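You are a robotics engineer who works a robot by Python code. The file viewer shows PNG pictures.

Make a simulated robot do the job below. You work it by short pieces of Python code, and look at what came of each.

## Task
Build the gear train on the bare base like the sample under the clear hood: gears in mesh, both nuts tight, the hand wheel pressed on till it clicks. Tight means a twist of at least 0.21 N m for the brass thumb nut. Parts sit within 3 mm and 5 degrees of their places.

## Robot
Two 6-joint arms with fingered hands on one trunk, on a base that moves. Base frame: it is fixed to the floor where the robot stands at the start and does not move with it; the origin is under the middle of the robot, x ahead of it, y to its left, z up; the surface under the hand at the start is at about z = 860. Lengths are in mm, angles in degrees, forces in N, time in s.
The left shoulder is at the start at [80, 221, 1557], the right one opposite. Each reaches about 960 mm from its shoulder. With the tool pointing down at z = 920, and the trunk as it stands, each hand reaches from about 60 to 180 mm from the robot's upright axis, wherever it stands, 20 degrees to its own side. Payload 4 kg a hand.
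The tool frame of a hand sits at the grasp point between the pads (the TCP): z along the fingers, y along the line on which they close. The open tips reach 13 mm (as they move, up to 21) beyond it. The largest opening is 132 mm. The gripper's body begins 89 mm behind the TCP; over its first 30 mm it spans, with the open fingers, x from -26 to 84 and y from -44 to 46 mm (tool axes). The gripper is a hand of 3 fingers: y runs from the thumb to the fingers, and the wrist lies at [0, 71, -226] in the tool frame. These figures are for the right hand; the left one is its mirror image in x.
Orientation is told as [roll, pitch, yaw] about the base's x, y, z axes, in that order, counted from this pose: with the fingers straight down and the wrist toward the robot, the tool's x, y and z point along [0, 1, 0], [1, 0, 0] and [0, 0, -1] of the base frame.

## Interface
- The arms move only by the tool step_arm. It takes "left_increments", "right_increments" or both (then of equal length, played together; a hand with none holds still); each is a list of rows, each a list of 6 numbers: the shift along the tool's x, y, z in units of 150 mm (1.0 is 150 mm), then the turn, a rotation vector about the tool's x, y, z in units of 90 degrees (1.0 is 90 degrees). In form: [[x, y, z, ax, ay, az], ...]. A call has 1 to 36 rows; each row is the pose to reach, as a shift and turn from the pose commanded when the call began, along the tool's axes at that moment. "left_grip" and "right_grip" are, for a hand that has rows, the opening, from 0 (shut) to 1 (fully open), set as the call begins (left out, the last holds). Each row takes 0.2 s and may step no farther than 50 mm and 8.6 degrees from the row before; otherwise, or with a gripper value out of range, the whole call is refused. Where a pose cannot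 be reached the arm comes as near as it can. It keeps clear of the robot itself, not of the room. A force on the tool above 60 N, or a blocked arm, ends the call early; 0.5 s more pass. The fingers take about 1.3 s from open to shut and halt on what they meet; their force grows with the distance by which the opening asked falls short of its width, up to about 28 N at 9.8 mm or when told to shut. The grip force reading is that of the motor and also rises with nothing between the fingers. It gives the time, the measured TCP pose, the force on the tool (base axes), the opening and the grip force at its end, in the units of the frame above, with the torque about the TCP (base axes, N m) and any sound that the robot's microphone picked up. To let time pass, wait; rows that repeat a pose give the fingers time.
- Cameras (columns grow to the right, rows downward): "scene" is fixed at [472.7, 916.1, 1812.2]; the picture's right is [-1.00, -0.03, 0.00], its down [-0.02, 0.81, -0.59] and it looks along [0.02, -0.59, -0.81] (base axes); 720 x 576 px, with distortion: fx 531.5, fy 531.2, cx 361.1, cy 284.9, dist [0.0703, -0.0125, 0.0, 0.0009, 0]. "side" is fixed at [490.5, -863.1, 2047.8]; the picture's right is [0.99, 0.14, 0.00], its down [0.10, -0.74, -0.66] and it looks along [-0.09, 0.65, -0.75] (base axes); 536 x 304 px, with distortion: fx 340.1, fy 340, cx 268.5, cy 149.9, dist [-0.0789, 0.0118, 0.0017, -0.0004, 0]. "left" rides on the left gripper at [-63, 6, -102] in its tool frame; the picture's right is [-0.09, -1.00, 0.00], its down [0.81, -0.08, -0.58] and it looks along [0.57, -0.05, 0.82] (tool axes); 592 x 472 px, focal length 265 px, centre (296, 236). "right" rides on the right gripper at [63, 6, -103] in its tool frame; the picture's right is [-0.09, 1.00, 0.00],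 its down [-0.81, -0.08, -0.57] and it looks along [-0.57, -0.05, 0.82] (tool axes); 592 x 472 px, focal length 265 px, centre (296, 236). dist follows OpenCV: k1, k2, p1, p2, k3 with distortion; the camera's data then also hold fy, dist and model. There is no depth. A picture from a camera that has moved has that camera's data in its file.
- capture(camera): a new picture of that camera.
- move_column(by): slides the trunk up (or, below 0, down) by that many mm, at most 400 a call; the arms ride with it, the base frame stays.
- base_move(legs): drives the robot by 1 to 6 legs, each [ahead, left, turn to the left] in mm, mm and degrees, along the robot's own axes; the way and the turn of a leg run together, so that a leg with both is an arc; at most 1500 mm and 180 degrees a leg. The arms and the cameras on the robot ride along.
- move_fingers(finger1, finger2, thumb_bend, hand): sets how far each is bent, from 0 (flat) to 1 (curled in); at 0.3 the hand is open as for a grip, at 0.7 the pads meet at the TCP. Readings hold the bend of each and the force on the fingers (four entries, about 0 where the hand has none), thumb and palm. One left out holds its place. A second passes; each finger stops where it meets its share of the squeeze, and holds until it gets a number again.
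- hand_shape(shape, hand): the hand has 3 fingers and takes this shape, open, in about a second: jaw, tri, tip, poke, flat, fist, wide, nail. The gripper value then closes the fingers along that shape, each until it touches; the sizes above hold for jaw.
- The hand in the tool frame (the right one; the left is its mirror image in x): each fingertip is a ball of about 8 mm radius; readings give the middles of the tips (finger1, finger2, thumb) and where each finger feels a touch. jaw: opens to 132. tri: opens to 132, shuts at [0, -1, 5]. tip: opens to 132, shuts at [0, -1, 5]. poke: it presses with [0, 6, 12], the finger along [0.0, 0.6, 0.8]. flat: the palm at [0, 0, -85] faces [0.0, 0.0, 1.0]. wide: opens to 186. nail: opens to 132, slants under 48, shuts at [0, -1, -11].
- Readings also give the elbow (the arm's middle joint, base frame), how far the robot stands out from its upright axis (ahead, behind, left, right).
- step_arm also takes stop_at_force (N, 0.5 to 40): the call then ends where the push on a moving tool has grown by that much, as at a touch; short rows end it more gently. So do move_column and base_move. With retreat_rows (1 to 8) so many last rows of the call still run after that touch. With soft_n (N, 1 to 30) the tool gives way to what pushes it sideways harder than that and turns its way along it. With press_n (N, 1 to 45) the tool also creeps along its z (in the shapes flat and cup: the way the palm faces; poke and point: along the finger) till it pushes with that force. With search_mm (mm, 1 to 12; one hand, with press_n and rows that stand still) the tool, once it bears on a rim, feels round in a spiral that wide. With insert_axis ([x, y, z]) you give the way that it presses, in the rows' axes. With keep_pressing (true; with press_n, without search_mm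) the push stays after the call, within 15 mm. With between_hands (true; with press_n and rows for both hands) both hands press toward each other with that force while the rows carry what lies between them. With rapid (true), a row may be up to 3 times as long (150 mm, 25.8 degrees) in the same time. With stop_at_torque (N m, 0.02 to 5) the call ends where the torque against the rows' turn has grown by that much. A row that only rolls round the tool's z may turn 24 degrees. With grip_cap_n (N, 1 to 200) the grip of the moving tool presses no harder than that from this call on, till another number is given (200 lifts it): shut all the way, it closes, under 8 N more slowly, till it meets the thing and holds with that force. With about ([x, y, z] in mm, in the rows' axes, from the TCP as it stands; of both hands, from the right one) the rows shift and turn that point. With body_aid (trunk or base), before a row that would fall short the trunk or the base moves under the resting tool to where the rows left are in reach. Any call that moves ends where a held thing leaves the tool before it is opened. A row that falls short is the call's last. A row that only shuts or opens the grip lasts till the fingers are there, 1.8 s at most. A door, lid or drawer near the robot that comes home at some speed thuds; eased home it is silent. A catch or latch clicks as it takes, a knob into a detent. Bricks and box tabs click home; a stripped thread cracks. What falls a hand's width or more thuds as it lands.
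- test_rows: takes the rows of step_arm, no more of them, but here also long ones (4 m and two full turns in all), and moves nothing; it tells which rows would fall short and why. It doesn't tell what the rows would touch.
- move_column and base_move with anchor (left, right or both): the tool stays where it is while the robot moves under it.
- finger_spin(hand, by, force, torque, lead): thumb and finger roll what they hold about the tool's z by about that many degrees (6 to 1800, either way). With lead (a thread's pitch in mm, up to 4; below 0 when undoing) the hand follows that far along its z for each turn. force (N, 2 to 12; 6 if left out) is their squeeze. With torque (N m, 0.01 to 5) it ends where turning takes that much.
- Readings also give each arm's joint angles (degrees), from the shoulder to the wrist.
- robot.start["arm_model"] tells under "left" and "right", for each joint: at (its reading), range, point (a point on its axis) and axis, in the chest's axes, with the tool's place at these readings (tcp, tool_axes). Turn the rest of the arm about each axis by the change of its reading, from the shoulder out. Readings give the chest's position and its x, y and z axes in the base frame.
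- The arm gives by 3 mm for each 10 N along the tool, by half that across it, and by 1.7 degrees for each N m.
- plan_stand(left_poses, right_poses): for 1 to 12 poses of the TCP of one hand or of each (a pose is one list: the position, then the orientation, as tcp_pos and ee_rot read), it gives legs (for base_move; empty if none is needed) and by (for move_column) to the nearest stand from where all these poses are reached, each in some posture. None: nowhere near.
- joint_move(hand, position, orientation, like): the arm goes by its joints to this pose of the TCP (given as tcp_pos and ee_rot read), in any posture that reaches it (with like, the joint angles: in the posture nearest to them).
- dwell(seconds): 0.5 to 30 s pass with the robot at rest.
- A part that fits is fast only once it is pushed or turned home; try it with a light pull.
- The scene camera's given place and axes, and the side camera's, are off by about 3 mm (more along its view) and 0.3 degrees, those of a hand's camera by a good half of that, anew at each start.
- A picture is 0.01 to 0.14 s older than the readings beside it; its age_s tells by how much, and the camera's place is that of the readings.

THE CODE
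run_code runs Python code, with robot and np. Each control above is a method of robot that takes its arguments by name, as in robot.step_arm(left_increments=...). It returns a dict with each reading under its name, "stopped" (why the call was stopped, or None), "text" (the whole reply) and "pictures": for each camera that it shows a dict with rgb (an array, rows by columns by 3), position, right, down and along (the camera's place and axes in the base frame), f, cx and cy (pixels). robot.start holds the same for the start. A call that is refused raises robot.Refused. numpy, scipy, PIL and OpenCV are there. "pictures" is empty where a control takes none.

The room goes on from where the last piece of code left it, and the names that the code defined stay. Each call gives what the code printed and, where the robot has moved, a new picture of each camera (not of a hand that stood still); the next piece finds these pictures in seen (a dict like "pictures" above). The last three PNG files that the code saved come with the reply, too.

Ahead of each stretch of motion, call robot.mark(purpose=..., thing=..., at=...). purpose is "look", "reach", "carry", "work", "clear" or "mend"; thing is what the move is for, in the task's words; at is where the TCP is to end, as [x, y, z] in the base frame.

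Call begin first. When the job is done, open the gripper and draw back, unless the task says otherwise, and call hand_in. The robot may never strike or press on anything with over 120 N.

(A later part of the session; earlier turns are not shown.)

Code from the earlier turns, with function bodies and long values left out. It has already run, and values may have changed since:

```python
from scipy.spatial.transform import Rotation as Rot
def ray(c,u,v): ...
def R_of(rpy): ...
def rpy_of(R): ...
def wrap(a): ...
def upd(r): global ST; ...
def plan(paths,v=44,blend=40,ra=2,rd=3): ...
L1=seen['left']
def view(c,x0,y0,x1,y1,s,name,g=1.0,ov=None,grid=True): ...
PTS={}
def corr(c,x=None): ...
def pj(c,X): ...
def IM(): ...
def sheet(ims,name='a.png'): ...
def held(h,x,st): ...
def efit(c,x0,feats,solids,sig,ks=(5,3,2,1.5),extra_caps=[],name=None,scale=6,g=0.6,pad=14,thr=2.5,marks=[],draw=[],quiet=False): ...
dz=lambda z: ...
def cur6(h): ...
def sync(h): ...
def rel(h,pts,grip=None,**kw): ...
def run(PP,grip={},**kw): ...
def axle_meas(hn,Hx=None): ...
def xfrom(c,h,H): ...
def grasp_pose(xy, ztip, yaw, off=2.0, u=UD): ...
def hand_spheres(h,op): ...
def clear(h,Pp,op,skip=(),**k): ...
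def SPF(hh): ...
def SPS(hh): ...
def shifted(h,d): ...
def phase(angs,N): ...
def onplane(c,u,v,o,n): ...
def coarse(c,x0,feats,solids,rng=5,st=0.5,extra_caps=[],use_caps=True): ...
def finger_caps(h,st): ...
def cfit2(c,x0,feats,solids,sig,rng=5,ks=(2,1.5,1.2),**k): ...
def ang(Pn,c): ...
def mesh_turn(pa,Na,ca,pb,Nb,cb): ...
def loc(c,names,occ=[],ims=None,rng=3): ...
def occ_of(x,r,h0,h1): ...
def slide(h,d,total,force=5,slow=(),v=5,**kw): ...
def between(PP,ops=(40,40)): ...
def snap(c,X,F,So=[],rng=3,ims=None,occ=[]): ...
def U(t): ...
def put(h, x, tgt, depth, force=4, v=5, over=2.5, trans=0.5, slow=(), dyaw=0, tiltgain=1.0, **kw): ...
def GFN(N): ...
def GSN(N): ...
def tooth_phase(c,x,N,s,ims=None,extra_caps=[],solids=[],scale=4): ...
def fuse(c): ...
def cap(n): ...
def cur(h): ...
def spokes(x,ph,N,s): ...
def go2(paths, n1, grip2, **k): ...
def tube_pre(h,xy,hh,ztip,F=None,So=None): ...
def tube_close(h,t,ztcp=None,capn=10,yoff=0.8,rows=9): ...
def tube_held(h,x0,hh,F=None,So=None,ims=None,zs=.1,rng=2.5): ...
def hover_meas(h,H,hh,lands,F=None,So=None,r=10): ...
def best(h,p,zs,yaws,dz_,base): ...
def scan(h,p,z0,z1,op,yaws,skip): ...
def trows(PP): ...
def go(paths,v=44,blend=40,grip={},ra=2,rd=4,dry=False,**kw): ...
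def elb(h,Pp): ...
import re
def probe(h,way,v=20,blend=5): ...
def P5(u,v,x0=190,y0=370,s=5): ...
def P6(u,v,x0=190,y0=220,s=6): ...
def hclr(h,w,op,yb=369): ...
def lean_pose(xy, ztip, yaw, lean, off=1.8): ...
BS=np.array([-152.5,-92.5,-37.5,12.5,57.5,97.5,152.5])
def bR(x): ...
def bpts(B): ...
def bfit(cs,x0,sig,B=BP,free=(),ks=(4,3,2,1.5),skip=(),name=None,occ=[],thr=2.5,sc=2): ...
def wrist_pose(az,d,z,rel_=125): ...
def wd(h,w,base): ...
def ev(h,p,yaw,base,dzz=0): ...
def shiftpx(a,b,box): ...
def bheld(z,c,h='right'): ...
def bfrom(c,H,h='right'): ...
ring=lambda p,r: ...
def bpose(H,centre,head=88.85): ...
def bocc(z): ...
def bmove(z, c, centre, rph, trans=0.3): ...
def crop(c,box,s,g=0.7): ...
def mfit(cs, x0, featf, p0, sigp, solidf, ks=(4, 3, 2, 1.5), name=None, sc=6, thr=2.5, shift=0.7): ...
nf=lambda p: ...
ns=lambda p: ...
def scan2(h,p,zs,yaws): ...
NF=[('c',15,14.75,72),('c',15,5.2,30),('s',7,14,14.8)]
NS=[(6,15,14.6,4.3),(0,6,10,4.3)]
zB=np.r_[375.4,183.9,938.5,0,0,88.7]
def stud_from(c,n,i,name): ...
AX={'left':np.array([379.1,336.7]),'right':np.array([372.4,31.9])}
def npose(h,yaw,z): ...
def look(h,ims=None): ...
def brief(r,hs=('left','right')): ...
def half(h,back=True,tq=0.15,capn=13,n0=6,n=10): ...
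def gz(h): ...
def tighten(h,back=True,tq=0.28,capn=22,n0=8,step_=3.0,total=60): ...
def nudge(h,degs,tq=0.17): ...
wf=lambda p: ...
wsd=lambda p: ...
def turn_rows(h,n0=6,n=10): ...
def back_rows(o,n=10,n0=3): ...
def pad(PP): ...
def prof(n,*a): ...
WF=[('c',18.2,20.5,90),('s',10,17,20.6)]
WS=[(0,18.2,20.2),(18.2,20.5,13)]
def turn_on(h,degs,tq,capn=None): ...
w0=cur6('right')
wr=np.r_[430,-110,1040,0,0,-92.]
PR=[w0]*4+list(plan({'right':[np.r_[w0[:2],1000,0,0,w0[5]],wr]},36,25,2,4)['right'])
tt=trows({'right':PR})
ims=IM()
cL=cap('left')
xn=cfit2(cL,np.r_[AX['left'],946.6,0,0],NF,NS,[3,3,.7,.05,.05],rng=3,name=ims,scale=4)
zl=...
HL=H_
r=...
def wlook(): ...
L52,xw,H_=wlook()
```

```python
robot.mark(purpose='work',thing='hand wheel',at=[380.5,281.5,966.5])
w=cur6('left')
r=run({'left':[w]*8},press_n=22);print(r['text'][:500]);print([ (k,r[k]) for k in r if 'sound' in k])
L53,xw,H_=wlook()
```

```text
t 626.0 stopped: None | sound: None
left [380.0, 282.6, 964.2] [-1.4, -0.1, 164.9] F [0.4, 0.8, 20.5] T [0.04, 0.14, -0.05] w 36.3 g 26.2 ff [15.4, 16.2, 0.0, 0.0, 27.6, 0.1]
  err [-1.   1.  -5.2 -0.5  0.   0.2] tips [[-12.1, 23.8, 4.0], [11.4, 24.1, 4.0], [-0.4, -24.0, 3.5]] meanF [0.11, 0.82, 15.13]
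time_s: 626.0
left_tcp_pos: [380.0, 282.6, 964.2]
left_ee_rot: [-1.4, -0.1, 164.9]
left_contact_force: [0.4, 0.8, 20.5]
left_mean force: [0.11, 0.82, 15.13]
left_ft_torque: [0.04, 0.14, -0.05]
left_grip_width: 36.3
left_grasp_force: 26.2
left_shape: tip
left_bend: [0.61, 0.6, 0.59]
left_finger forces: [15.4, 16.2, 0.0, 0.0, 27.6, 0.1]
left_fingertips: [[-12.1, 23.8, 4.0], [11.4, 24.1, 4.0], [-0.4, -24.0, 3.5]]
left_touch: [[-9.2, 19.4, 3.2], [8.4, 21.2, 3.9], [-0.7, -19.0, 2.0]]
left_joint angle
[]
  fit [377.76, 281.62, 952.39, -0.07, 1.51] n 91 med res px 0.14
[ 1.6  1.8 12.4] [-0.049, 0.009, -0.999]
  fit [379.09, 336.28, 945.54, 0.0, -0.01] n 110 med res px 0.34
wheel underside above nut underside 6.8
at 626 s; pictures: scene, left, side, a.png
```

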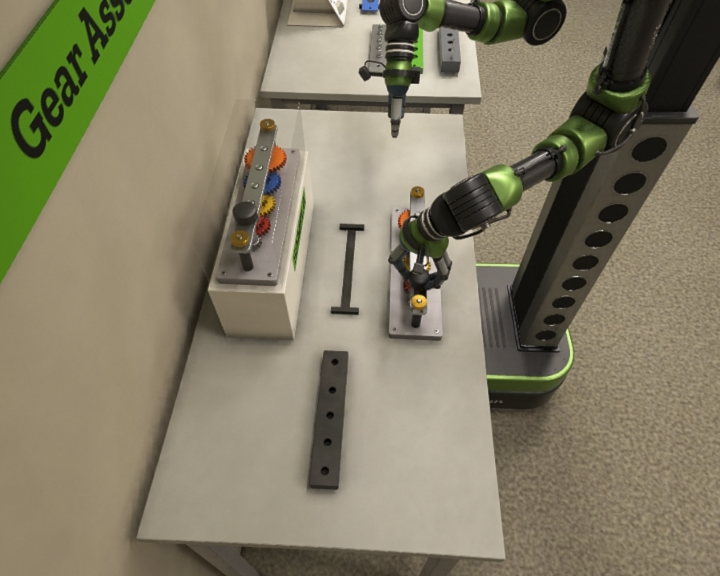

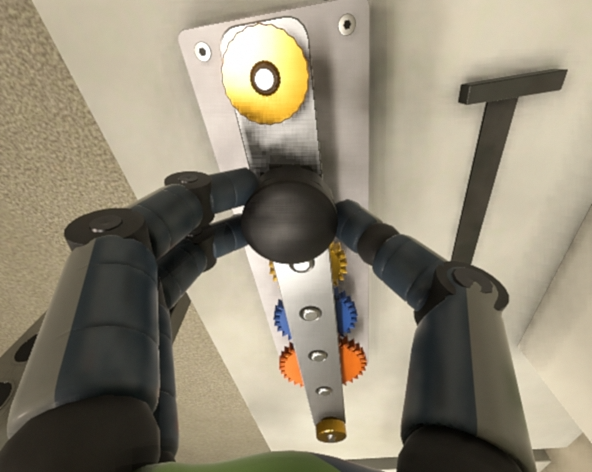

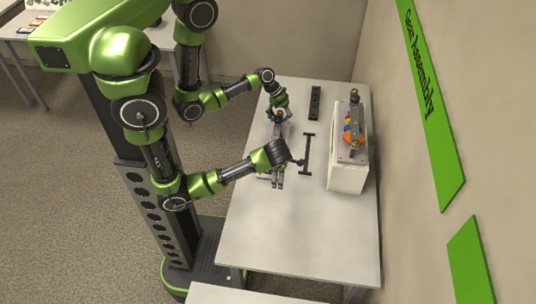

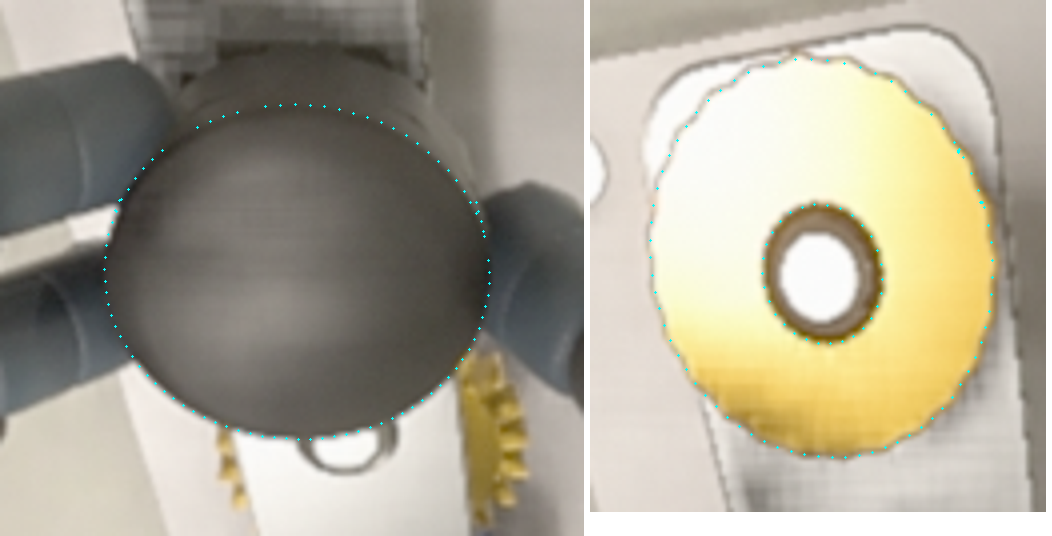

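```python
print(r['text'][-700:])
r=upd(robot.dwell(seconds=0.5));print(r['left_tcp_pos'],r['left_contact_force'],r['left_mean force'],r['left_touch'],r['left_fingertips'])
L54,xw,H_=wlook()
```

```text
t_mean force: [0.01, 0.05, 0.04]
right_ft_torque: [-0.01, 0.01, 0.01]
right_grip_width: 50.2
right_grasp_force: 0.1
right_shape: tip
right_bend: [0.55, 0.55, 0.55]
right_finger forces: [0.0, 0.0, 0.0, 0.0, 0.0, 0.0]
right_fingertips: [[12.0, 33.5, 4.6], [-12.1, 33.7, 4.7], [0.2, -33.7, 3.3]]
right_joint angles: [-22.8, -5.9, 0.0, 116.4, 35.7, -90.6, 122.2]
right_elbow: [116.5, -309.2, 1178.1]
left joints allow a turn about the tool's z of: [60.0, -40.0]
trunk travel left (down, up): [-809.0, 31.0]
robot x, y, heading: [34.7, -92.6, -0.1]
stands out: [479.0, 290.0, 459.0, 316.0]
chest position: [37.2, -90.0, 1556.8]
chest axes: [[1.0, -0.0001, 0.0], [0.0001, 1.0, 0.0008], [0.0, -0.0008, 1.0]]
[380.0, 282.6, 964.2] [-0.6, -0.1, 21.2] [0.21, 0.5, 20.64] [[-9.6, 20.1, 3.0], [8.3, 21.5, 3.7], [0.6, -19.3, 1.9]] [[-12.1, 23.8, 4.0], [11.4, 24.1, 4.0], [-0.4, -24.0, 3.5]]
  fit [377.75, 281.64, 952.4, -0.0, 1.46] n 89 med res px 0.15
[ 1.6  1.8 12.4] [-0.049, 0.008, -0.999]
  fit [379.08, 336.31, 945.7, 0.0, -0.01] n 109 med res px 0.33
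wheel underside above nut underside 6.7
at 627 s; pictures: scene, side, a.png
```

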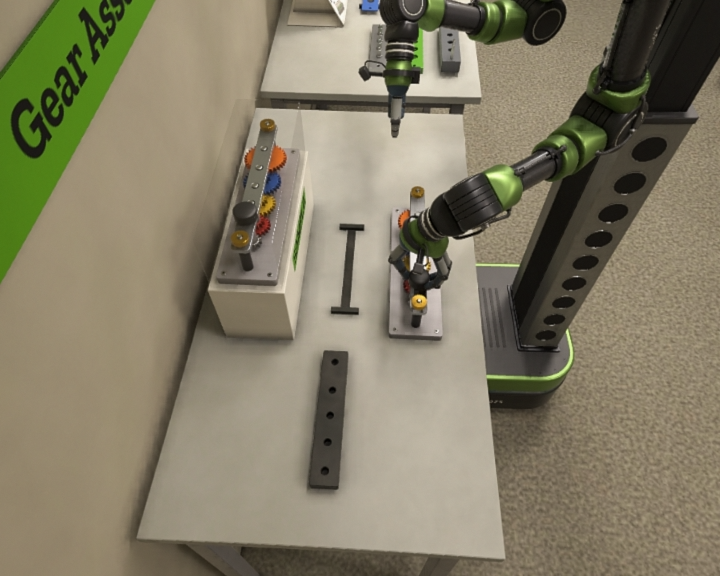

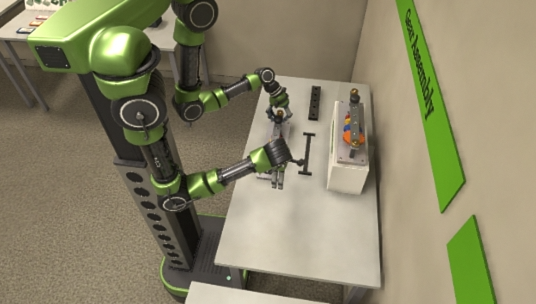

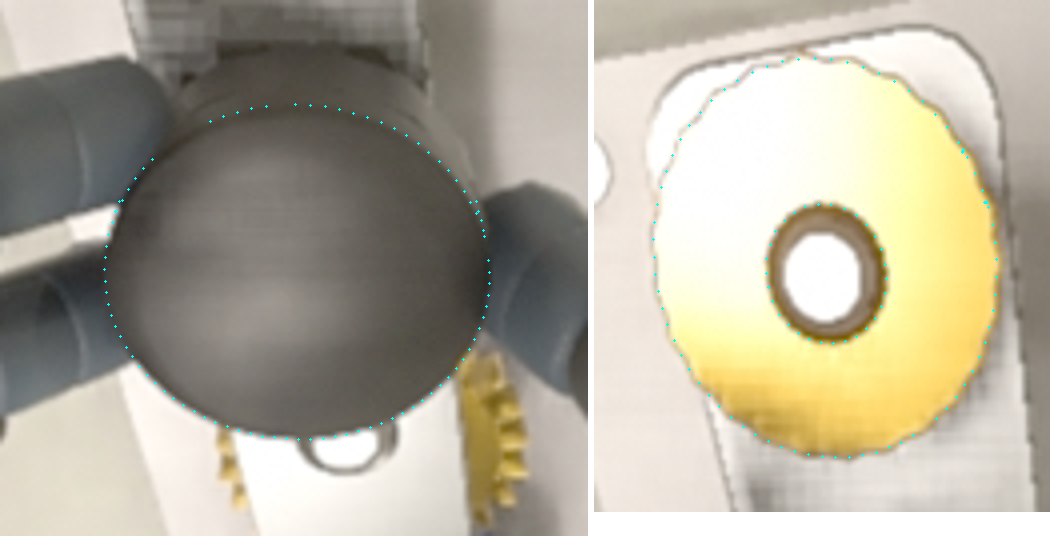

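```python
sync('left');w=cur6('left')
r=run({'left':[w+dz(-k) for k in (1,2,3,4,5,6,7,7)]},stop_at_force=17);print(r['text'][:420])
L55,xw,H_=wlook()
```

```text
t 628.4 stopped: None | sound: None
left [381.7, 282.9, 962.8] [-1.5, 0.0, 164.7] F [-1.0, 0.6, 28.2] T [0.08, 0.22, -0.07] w 36.7 g 26.3 ff [18.3, 18.0, 0.0, 0.1, 29.2, 0.0]
  err [ 1.9  0.5  5.  -0.1  0.1 -0.2] tips [[-12.1, 24.0, 3.3], [11.4, 24.1, 4.0], [0.0, -22.9, 1.7]] meanF None
time_s: 628.4
left_tcp_pos: [381.7, 282.9, 962.8]
left_ee_rot: [-1.5, 0.0, 164.7]
left_contact_force: [-1.0, 0.6, 28.2]
left_ft_torque: [0.08, 0.22, -0.07]
left_grip_width: 36.7
left_grasp_force: 26.3
left_shape: tip
left_bend: [0.61, 0.6, 0.59]
left_finger forces: [18.3, 18.0, 0.0, 0.1, 29.2, 0.0]
left_fingertips: [[-12.1, 24.0, 3.3], [11.4, 24.1, 4.0], [0.0, -22.9, 1.7]]
left_touch: [[-8.1, 20.3, 2.8], [8.9, 20.8, 
  fit [378.57, 282.96, 946.91, 0.5, -0.69] n 39 med res px 0.49
[ 0.7  2.2 15.6] [-0.017, -0.012, -1.0]
  fit [379.58, 336.7, 946.42, -0.0, 0.0] n 110 med res px 0.35
wheel underside above nut underside 0.5
at 628 s; pictures: scene, left, side, a.png
```

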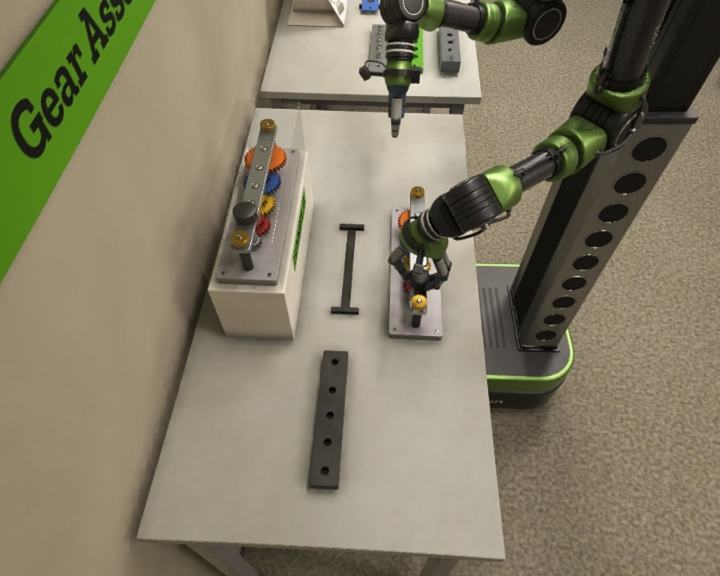

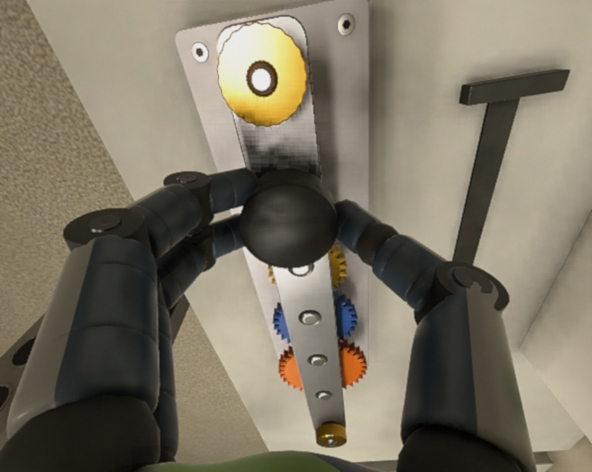

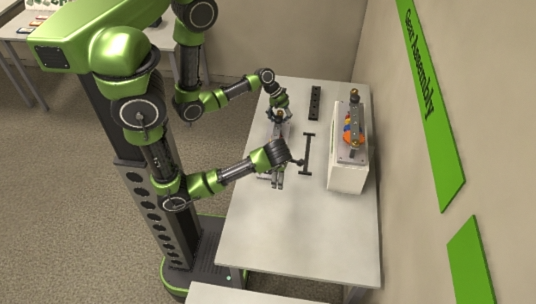

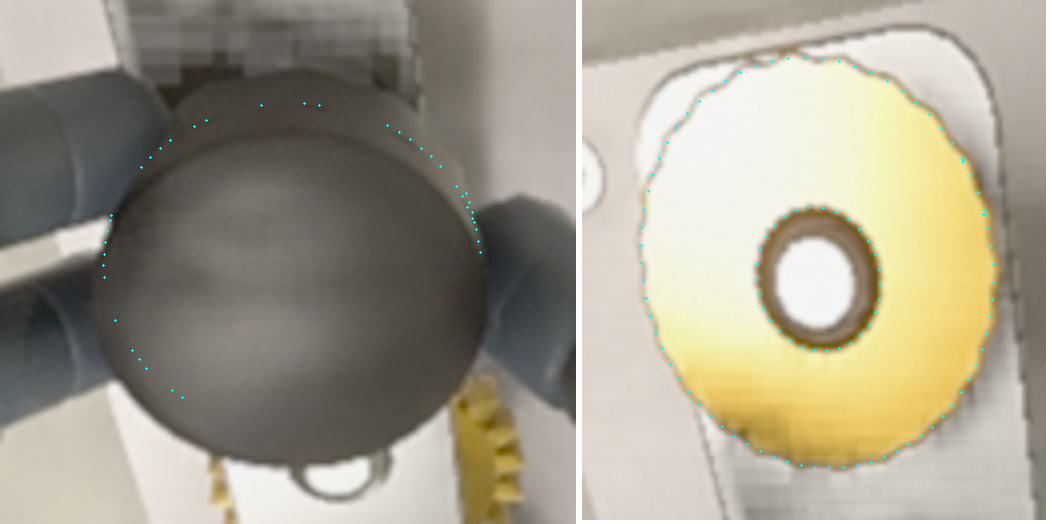

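```python
print([k for k in r if k not in('pictures','text')]); print(r['text'][400:])
HL=(np.array([1.6,1.8,10.5]),np.array([-0.04,0.008,-0.999]));L55,xw,H_=wlook()
```

```text
['stopped', 'time_s', 'left_tcp_pos', 'left_ee_rot', 'left_contact_force', 'left_ft_torque', 'left_grip_width', 'left_grasp_force', 'left_shape', 'left_bend', 'left_finger forces', 'left_fingertips', 'left_touch', 'left_joint angles', 'left_elbow', 'right_tcp_pos', 'right_ee_rot', 'right_contact_force', 'right_ft_torque', 'right_grip_width', 'right_grasp_force', 'right_shape', 'right_bend', 'right_finger forces', 'right_fingertips', 'right_joint angles', 'right_elbow', "left joints allow a turn about the tool's z of", 'trunk travel left (down, up)', 'robot x, y, heading', 'stands out', 'chest position', 'chest axes']
, 2.8], [8.9, 20.8, 4.4], [0.5, -17.5, 2.2]]
left_joint angles: [40.2, -19.5, 0.0, 115.2, 32.9, -72.5, 120.4]
left_elbow: [49.2, 75.9, 1191.5]
right_tcp_pos: [425.6, -111.0, 1038.9]
right_ee_rot: [-0.1, 0.1, -92.4]
right_contact_force: [0.0, 0.0, 0.5]
right_ft_torque: [0.01, -0.02, 0.0]
right_grip_width: 50.2
right_grasp_force: 0.0
right_shape: tip
right_bend: [0.55, 0.55, 0.55]
right_finger forces: [0.0, 0.1, 0.1, 0.0, 0.1, 0.0]
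right_fingertips: [[12.0, 33.5, 4.6], [-12.1, 33.7, 4.7], [0.2, -33.7, 3.3]]
right_joint angles: [-22.8, -5.9, 0.0, 116.4, 35.7, -90.7, 122.2]
right_elbow: [116.5, -309.2, 1178.1]
left joints allow a turn about the tool's z of: [60.0, -40.0]
trunk travel left (down, up): [-809.0, 31.0]
robot x, y, heading: [34.7, -92.6, -0.1]
stands out: [479.0, 290.0, 458.0, 317.0]
chest position: [34.4, -90.4, 1557.5]
chest axes: [[1.0, -0.0001, 0.0004], [0.0001, 1.0, 0.0013], [-0.0004, -0.0013, 1.0]]
  fit [378.03, 282.16, 953.34, 0.08, 1.16] n 83 med res px 0.16
[1.2 2.2 9. ] [-0.046, 0.004, -0.999]
  fit [379.15, 336.59, 946.3, -0.0, 0.0] n 110 med res px 0.35
wheel underside above nut underside 7.0
at 628 s; pictures: a.png
```

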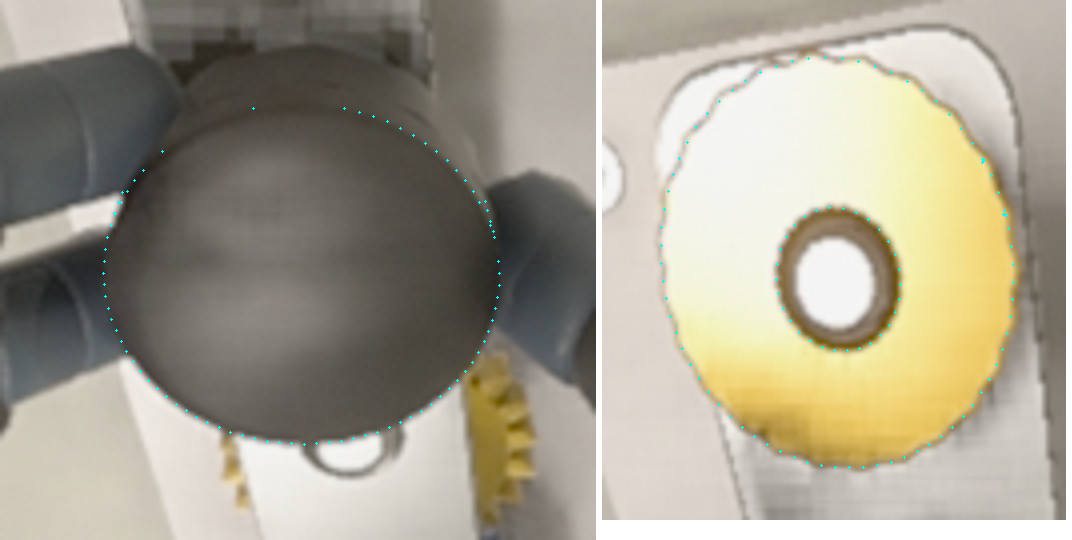

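```python
d_=(PTS['S nutR']-PTS['S nutL']);d_[2]=0;d_/=np.linalg.norm(d_);Wp=PTS['S nutL']+55*d_+[0,0,8]
for k,v in list(globals().items()):
    if isinstance(v,dict) and 'rgb' in v and re.fullmatch(r'[LRSD]\d+',k):
        p=pj(corr(v),Wp[None])[0];H__,W__=v['rgb'].shape[:2];dd=(Wp-v['position'])@np.array(v['along'])
        if dd>0 and 0<p[0]<W__ and 0<p[1]<H__: print(k,np.round(p),int(np.linalg.norm(Wp-v['position'])))
Ss=[cap('scene') for i in range(6)];Sm=dict(Ss[0]);Sm['rgb']=np.mean([s_['rgb'] for s_ in Ss],0).round().astype(np.uint8)
ims=IM()
zs_=PTS['S nutL'][2]-15
xn=cfit2(Sm,np.r_[PTS['S nutL'][:2],zs_,0,0],[('c',15,14.75,72),('s',7,14,14.8)],NS,[3,3,.01,.01,.01],rng=2,name=ims,scale=14,pad=6,g=0.9)
xy=xn[:2]+55*d_[:2]
for z0 in (3,6):
    xs_=efit(Sm,np.r_[xy,zs_+z0,0,0],WF,WS,[1,.02,5,.01,.01],ks=(2,1.5,1.2),name=ims,scale=14,pad=6,g=0.6,thr=1.5);print('sample wheel underside above nut underside %.2f'%(xs_[2]-xn[2]))
sheet(ims)
```

```text
S0 [244. 210.] 956
D0 [355.  97.] 1469
L1 [417. 405.] 278
S1 [244. 210.] 956
D1 [355.  97.] 1469
S2 [244. 210.] 956
D2 [355.  97.] 1469
S6 [244. 210.] 956
S3 [244. 210.] 956
D3 [355.  97.] 1469
  fit [698.93, 328.99, 1116.81, 0.0, 0.0] n 74 med res px 0.25
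  fit [697.92, 274.01, 1122.46, 0.0, -0.0] n 86 med res px 0.16
sample wheel underside above nut underside 5.65
  fit [697.91, 274.01, 1122.49, 0.0, -0.0] n 86 med res px 0.16
sample wheel underside above nut underside 5.67
at 628 s; pictures: a.png
```

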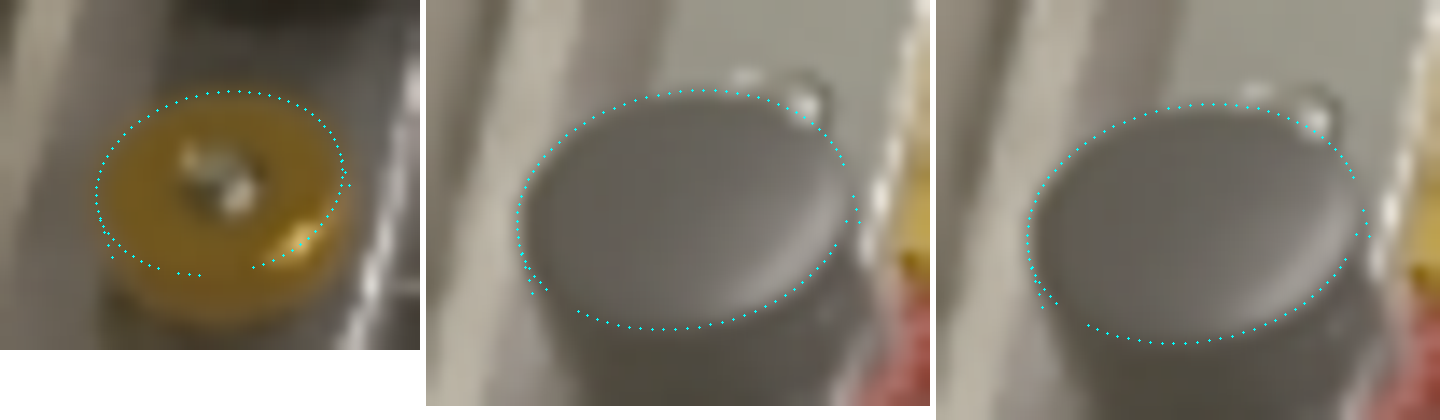

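```python
cc=corr(L1);print(cc['position']);ov=[ring(np.r_[xs_[:2],xs_[2]+18.2],20.5),ring(np.r_[xn[:2],xn[2]+15],14.75),ring(np.r_[xs_[:2],xs_[2]],20.5)]
view(cc,360,310,490,450,7,'l1.png',0.7,ov);view(cc,360,310,490,450,7,'l1b.png',0.6)
```

```text
[ 454.1  159.9 1073.4]
at 628 s; pictures: l1.png, l1b.png
```

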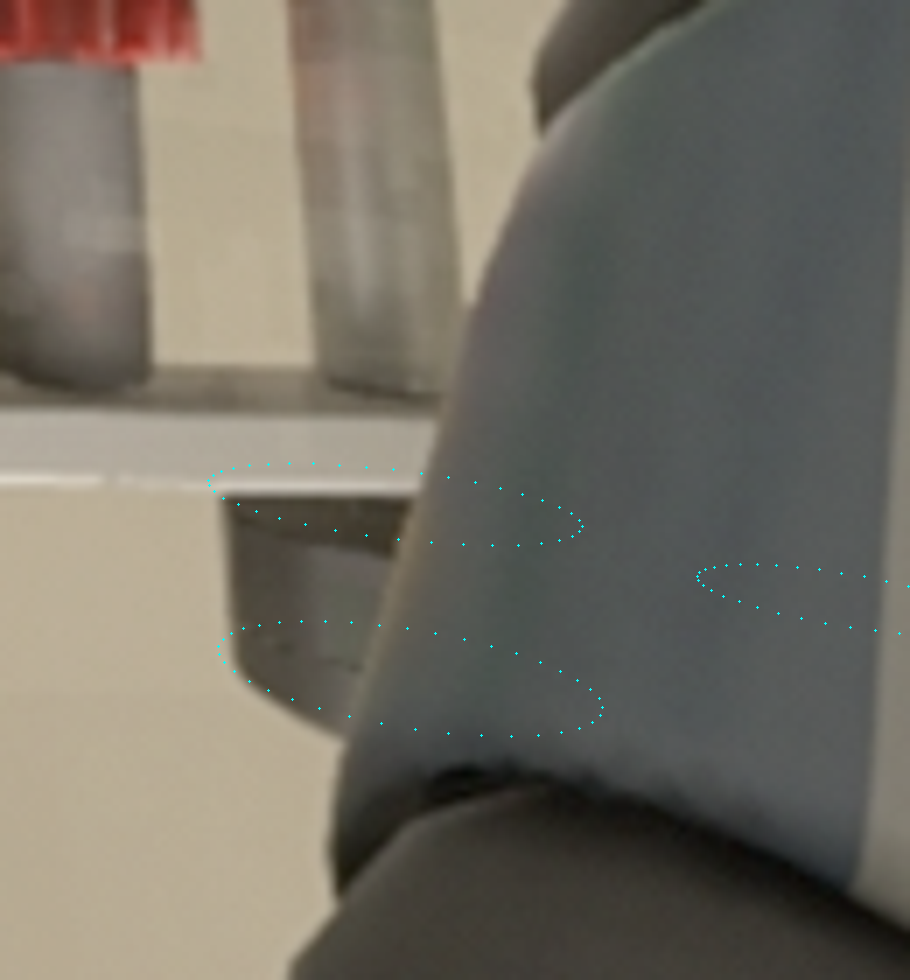

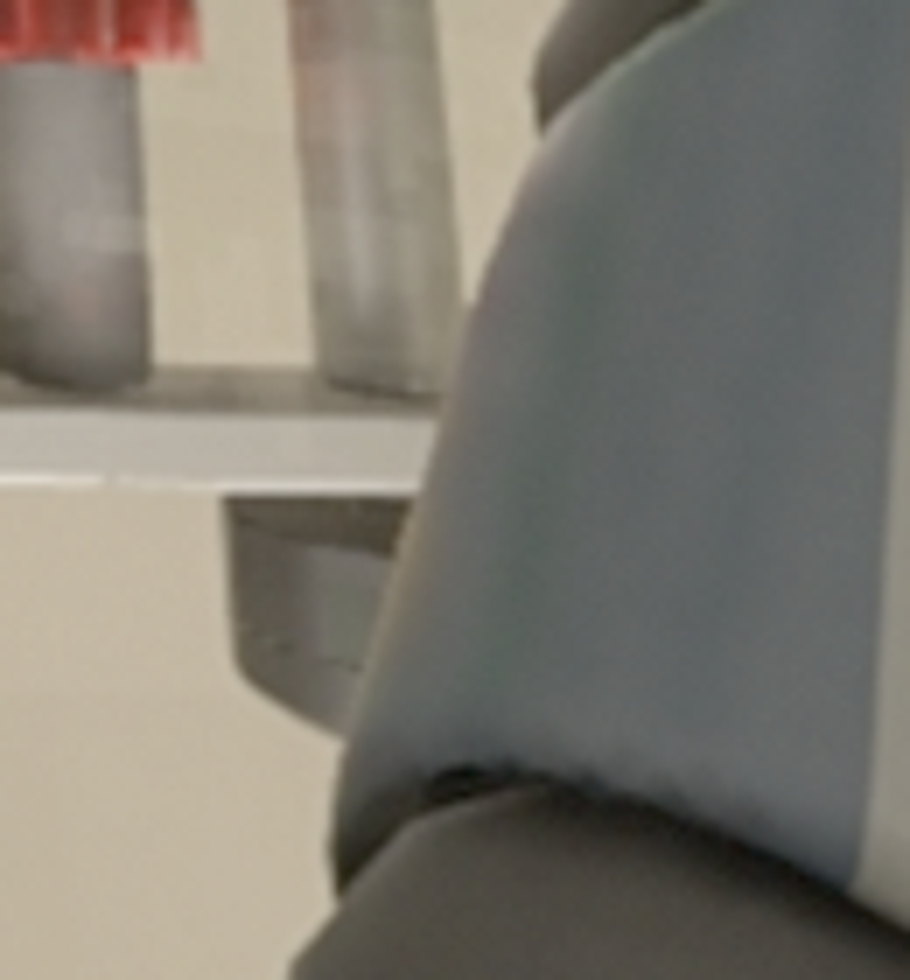

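```python
def P7(u,v): return (u+.5)/7-.5+360,(v+.5)/7-.5+310
cx_=697.9
for nm,q in(('bridge top',(390,493)),('bridge under',(390,415))):
    o,d=ray(cc,*P7(*q));t=(cx_-16.9-o[0])/d[0];print(nm,np.round(o+t*d,1).tolist())
for nm,q in(('wheel under',(385,552)),('wheel under',(310,541)),('wheel rim',(340,733))):
    o,d=ray(cc,*P7(*q));a=d[:2]@d[:2];e=o[:2]-[cx_,275.5];b=2*e@d[:2];c_=e@e-20.5**2;t=(-b-np.sqrt(b*b-4*a*c_))/(2*a);print(nm,np.round(o+t*d,1).tolist())
for c_,x_ in((L55,xw),):
    zl=bfit([c_],zB,[3,3,2,.05,.05,.4],ks=(3,2,1.5),occ=occ_of(x_,21,0,20)+occ_of(np.r_[AX['left'],946,0,0],15,4,15),skip=(0,4,5,6));print('my gap',x_[2]-zl[2]-8.8,'rim over bridge top',x_[2]+18.2-zl[2]-8.8)
```

```text
bridge top [681.0, 266.3, 1118.3]
bridge under [681.0, 267.1, 1110.3]
wheel under [680.4, 264.9, 1124.0]
wheel under [685.9, 258.9, 1124.4]
wheel rim [684.5, 260.0, 1142.8]
  bridge [375.37, 184.22, 938.71, -0.0, 0.0, 88.65] n 280 med res 0.28
my gap 5.831432608254726 rim over bridge top 24.03143260825477
at 628 s; pictures: none, as the robot has not moved
```

```python
w=cur6('left')
r=run({'left':[w+dz(k) for k in (2.5,5,7.5,9.5,11,11)]});T1=r['text']
w=cur6('left');r=run({'left':[w+dz(k) for k in (1,2,3,4,5,6,6,6)]},stop_at_force=7);T2=r['text']
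std=set(k for k in r if k not in('pictures',))
print([l for l in (T1+'\n'+T2).split('\n') if not l.startswith(('left_','right_'))])
HL=(np.array([1.5,2,11.5]),np.array([-0.03,0.0,-1]));L56,xw,H_=wlook()
```

```text
t 629.6 stopped: None | sound: None
left [380.6, 281.7, 963.9] [-1.1, -0.3, 164.7] F [0.3, -0.1, 6.3] T [0.02, 0.11, -0.06] w 36.5 g 25.6 ff [15.6, 15.6, 0.1, 0.1, 26.9, 0.0]
  err [ 0.  -0.9 -6.9  0.3 -0.3 -0.1] tips [[-12.1, 24.2, 4.1], [11.4, 24.1, 4.0], [0.0, -22.9, 1.7]] meanF None
t 631.4 stopped: None | sound: None
left [380.2, 281.9, 965.2] [-0.9, -0.3, 164.7] F [3.1, 1.3, -4.6] T [0.0, 0.01, 0.0] w 35.8 g 25.8 ff [14.0, 13.9, 0.1, 0.0, 25.8, 0.0]
  err [ -0.4  -0.7 -11.6   0.5  -0.3  -0.1] tips [[-12.1, 24.2, 4.1], [12.2, 25.4, 4.8], [0.2, -23.7, 3.4]] meanF [2.87, 0.74, -3.99]
['time_s: 629.6', "left joints allow a turn about the tool's z of: [60.0, -40.0]", 'trunk travel left (down, up): [-809.0, 31.0]', 'robot x, y, heading: [34.7, -92.6, -0.1]', 'stands out: [480.0, 290.0, 459.0, 315.0]', 'chest position: [39.4, -89.1, 1557.0]', 'chest axes: [[1.0, -0.0002, -0.001], [0.0002, 1.0, 0.0], [0.001, 0.0, 1.0]]', 'time_s: 631.4', "left joints allow a turn about the tool's z of: [60.0, -40.0]", 'trunk travel left (down, up): [-809.0, 31.0]', 'robot x, y, heading: [34.7, -92.6, -0.1]', 'stands out: [480.0, 290.0, 459.0, 314.0]', 'chest position: [40.5, -87.7, 1554.8]', 'chest axes: [[1.0, -0.0001, -0.0018], [0.0001, 1.0, -0.0007], [0.0018, 0.0007, 1.0]]']
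  fit [377.62, 281.52, 954.66, 0.23, 0.62] n 87 med res px 0.17
[ 1.1  1.9 11. ] [-0.027, 0.004, -1.0]
  fit [379.43, 336.19, 946.61, 0.0, -0.0] n 110 med res px 0.36
wheel underside above nut underside 8.1
at 631 s; pictures: scene, side, a.png
```

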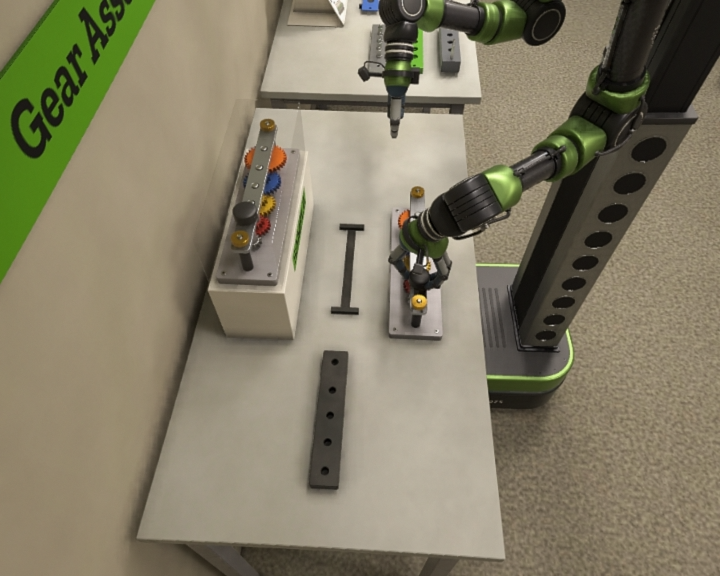

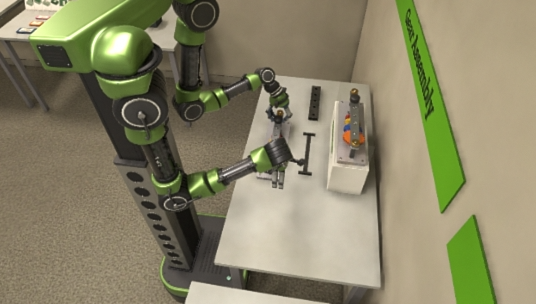

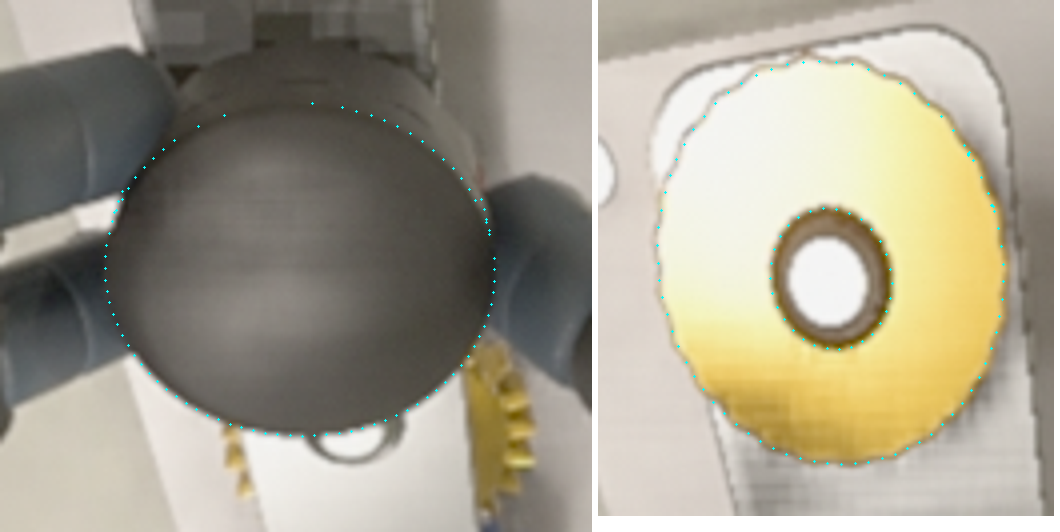

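```python
r=rel('left',[[0.5,0.2,1],[1,0.4,2],[1.2,0.4,3],[1.2,0.4,4],[1.2,0.4,5],[1.2,0.4,5],[1.2,0.4,5]],stop_at_force=6)
print([l for l in r['text'].split('\n') if not l.startswith(('left_','right_'))])
L57,xw,H_=wlook()
```

```text
t 633.0 stopped: None | sound: None
left [380.3, 282.3, 969.6] [-1.0, -0.3, 164.8] F [0.1, 0.3, -0.4] T [0.03, 0.01, 0.01] w 36.1 g 26.1 ff [14.5, 15.0, 0.0, 0.0, 24.0, 0.0]
  err [ -1.5  -0.7 -12.2   0.4  -0.3  -0. ] tips [[-12.1, 24.2, 4.1], [12.2, 25.4, 4.8], [0.2, -23.7, 3.4]] meanF [0.36, 0.05, -0.56]
['time_s: 633.0', "left joints allow a turn about the tool's z of: [60.0, -40.0]", 'trunk travel left (down, up): [-809.0, 31.0]', 'robot x, y, heading: [34.7, -92.6, -0.1]', 'stands out: [480.0, 290.0, 460.0, 314.0]', 'chest position: [40.0, -88.4, 1556.6]', 'chest axes: [[1.0, 0.0, -0.0012], [0.0, 1.0, -0.0005], [0.0012, 0.0005, 1.0]]', 'heard: pop']
  fit [377.84, 282.35, 959.76, -0.91, 1.31] n 90 med res px 0.14
[ 1.2  1.9 10.8] [-0.035, 0.025, -0.999]
  fit [379.19, 336.67, 945.59, 0.01, -0.02] n 110 med res px 0.32
wheel underside above nut underside 14.2
at 633 s; pictures: scene, left, side, a.png
```

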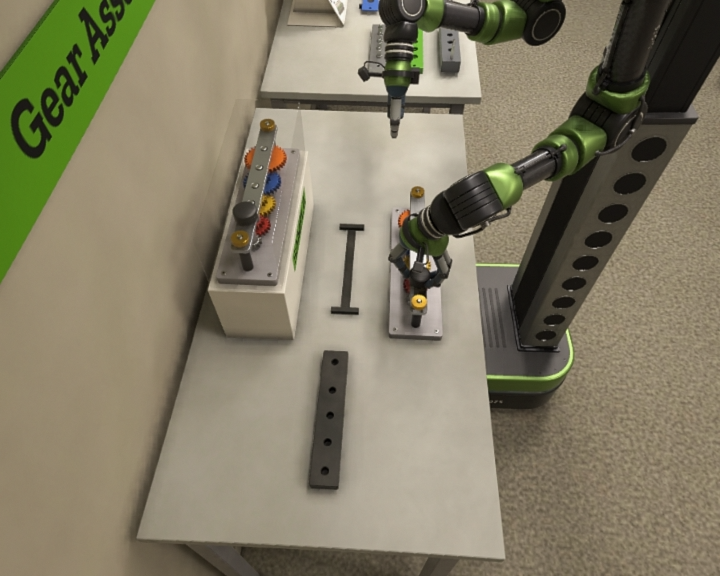

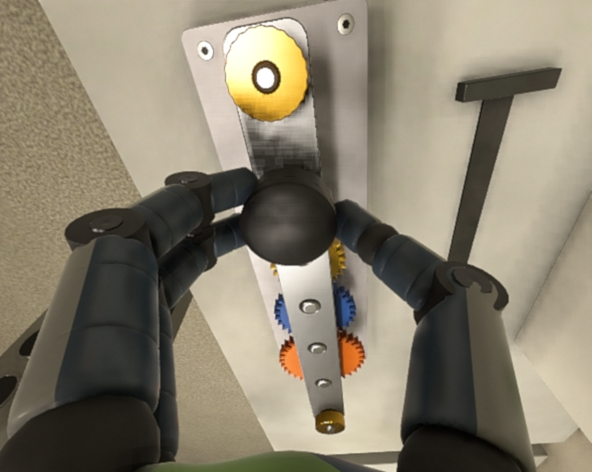

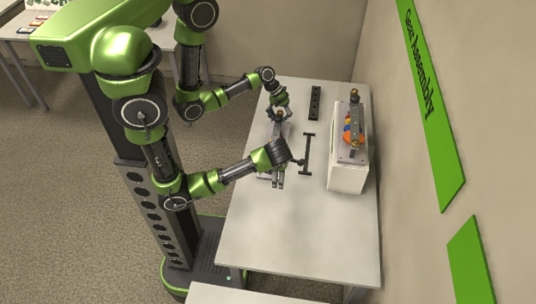

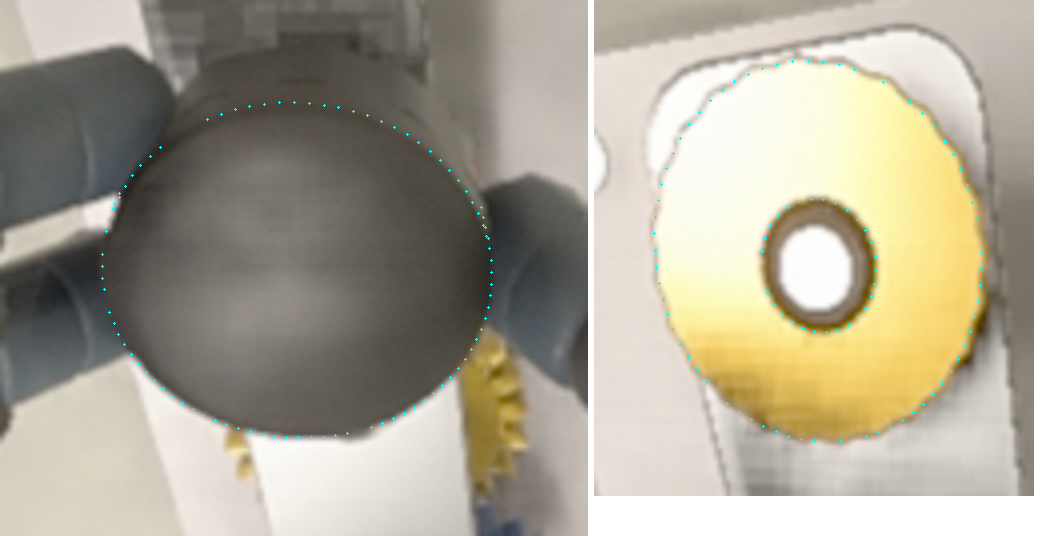

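```python
_upd=upd
def upd(r):
    if r.get('heard'): print('HEARD:',r['heard'])
    return _upd(r)
HL=H_;sync('left')
robot.mark(purpose='mend',thing='hand wheel',at=[380.3,282.3,964])
r=rel('left',[[0,0,3],[0,0,7],[0,0,9]])
L58,xw,H_=wlook();HL=H_
cL=L58;zl=bfit([cL],zB,[3,3,.7,.05,.05,.4],ks=(3,2,1.5),occ=occ_of(xw,21,0,20)+occ_of(np.r_[AX['left'],946,0,0],15,4,15),skip=(0,4,5,6));tg=zl[:3]+bR(zl)@[BS[5],0,0];tg[2]=966;print(tg)
r=put('left',xw,tg,13.2,force=8,trans=0.3,tiltgain=0.6,over=5,v=2.5);print(r.get('heard'))
L59,xw,H_=wlook()
```

```text
t 634.1 stopped: None | sound: None
left [380.4, 282.2, 980.4] [-0.9, -0.2, 164.7] F [1.5, -0.2, 0.2] T [-0.04, 0.03, 0.02] w 36.1 g 26.2 ff [14.7, 14.9, 0.1, 0.0, 24.0, 0.1]
  err [ 0.4 -0.6  0.8  0.1 -0.  -0.1] tips [[-12.1, 24.2, 4.1], [12.2, 25.4, 4.8], [0.2, -23.7, 3.4]] meanF None
  fit [377.93, 282.33, 970.09, -1.06, 1.11] n 94 med res px 0.10
[ 1.   2.  10.6] [-0.03, 0.026, -0.999]
  fit [379.1, 336.37, 946.33, 0.0, -0.01] n 109 med res px 0.26
wheel underside above nut underside 23.8
  bridge [375.33, 184.11, 939.34, -0.0, 0.01, 88.62] n 293 med res 0.26
[377.7 281.6 966. ]
shift [-0.2 -0.9  0.2 -0.5 -0.8  0. ] gap 4.1 expect z 962.8 12
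HEARD: snap
t 637.1 stopped: stopped in row 12 (left hand): the force on the tool changed by as much as was asked; the commanded pose now lies on the row's line, as far along as the tool got | sound: None
left [380.5, 282.3, 963.6] [-1.3, -0.9, 164.8] F [0.6, 0.3, 1.4] T [0.03, 0.05, 0.0] w 36.1 g 26.4 ff [15.0, 16.5, 0.0, 0.0, 25.4, 0.1]
  err [0.5 0.6 5.8 0.1 0.1 0. ] tips [[-12.1, 24.2, 4.1], [11.6, 24.4, 3.9], [0.2, -23.7, 3.4]] meanF None
snap
  fit [378.16, 282.23, 953.46, 0.12, 0.8] n 86 med res px 0.16
[ 0.9  1.9 10.3] [-0.036, 0.017, -0.999]
  fit [379.12, 336.54, 946.31, -0.0, -0.0] n 110 med res px 0.26
wheel underside above nut underside 7.2
at 637 s; pictures: scene, left, side, a.png
```

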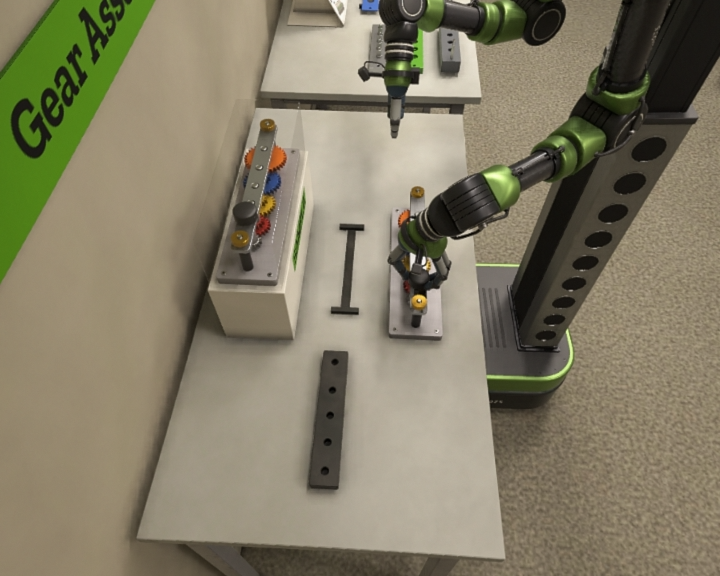

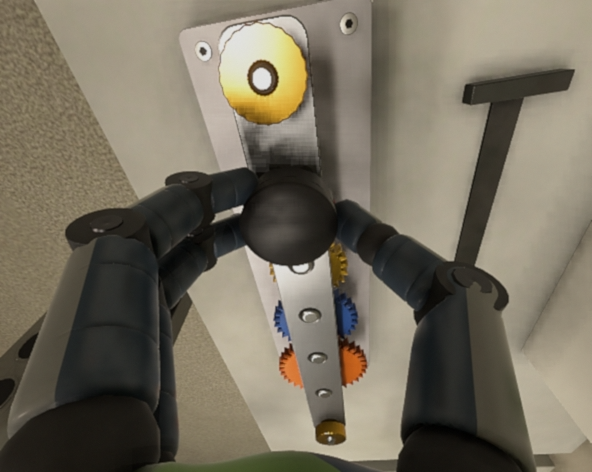

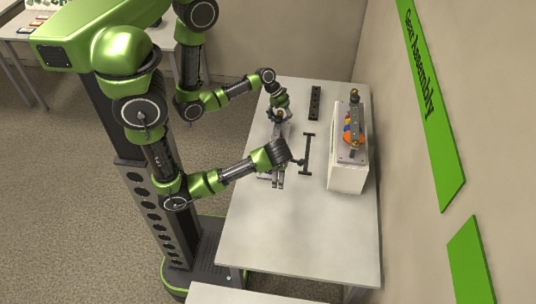

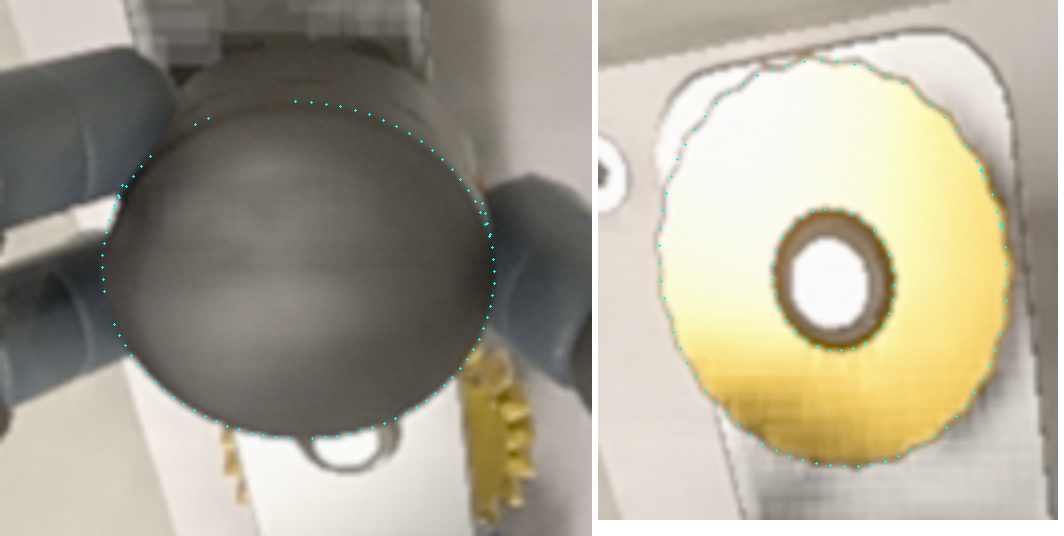

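```python
robot.mark(purpose='work',thing='hand wheel',at=[380.5,282.3,965])
r=rel('left',[[0,0,1],[0,0,2],[0,0,2.8],[0,0,2.8],[0,0,2.8],[0,0,2.8]]);print(r.get('heard'))
L60,xw,H_=wlook()
```

```text
t 638.4 stopped: None | sound: None
left [380.4, 282.1, 963.5] [-1.3, -0.9, 164.8] F [-1.0, 1.1, -2.0] T [0.02, 0.02, 0.02] w 36.1 g 25.7 ff [14.9, 16.4, 0.0, 0.1, 25.1, 0.1]
  err [-0.1 -0.2 -2.9  0.   0.   0. ] tips [[-12.1, 24.2, 4.1], [11.6, 24.4, 3.9], [0.2, -23.7, 3.4]] meanF [-0.3, 0.35, -2.07]
None
  fit [377.89, 281.3, 953.65, 0.09, 0.65] n 87 med res px 0.17
[ 1.   1.8 10.7] [-0.033, 0.017, -0.999]
  fit [378.96, 336.3, 945.42, -0.0, 0.01] n 109 med res px 0.29
wheel underside above nut underside 8.2
at 638 s; pictures: scene, side, a.png
```

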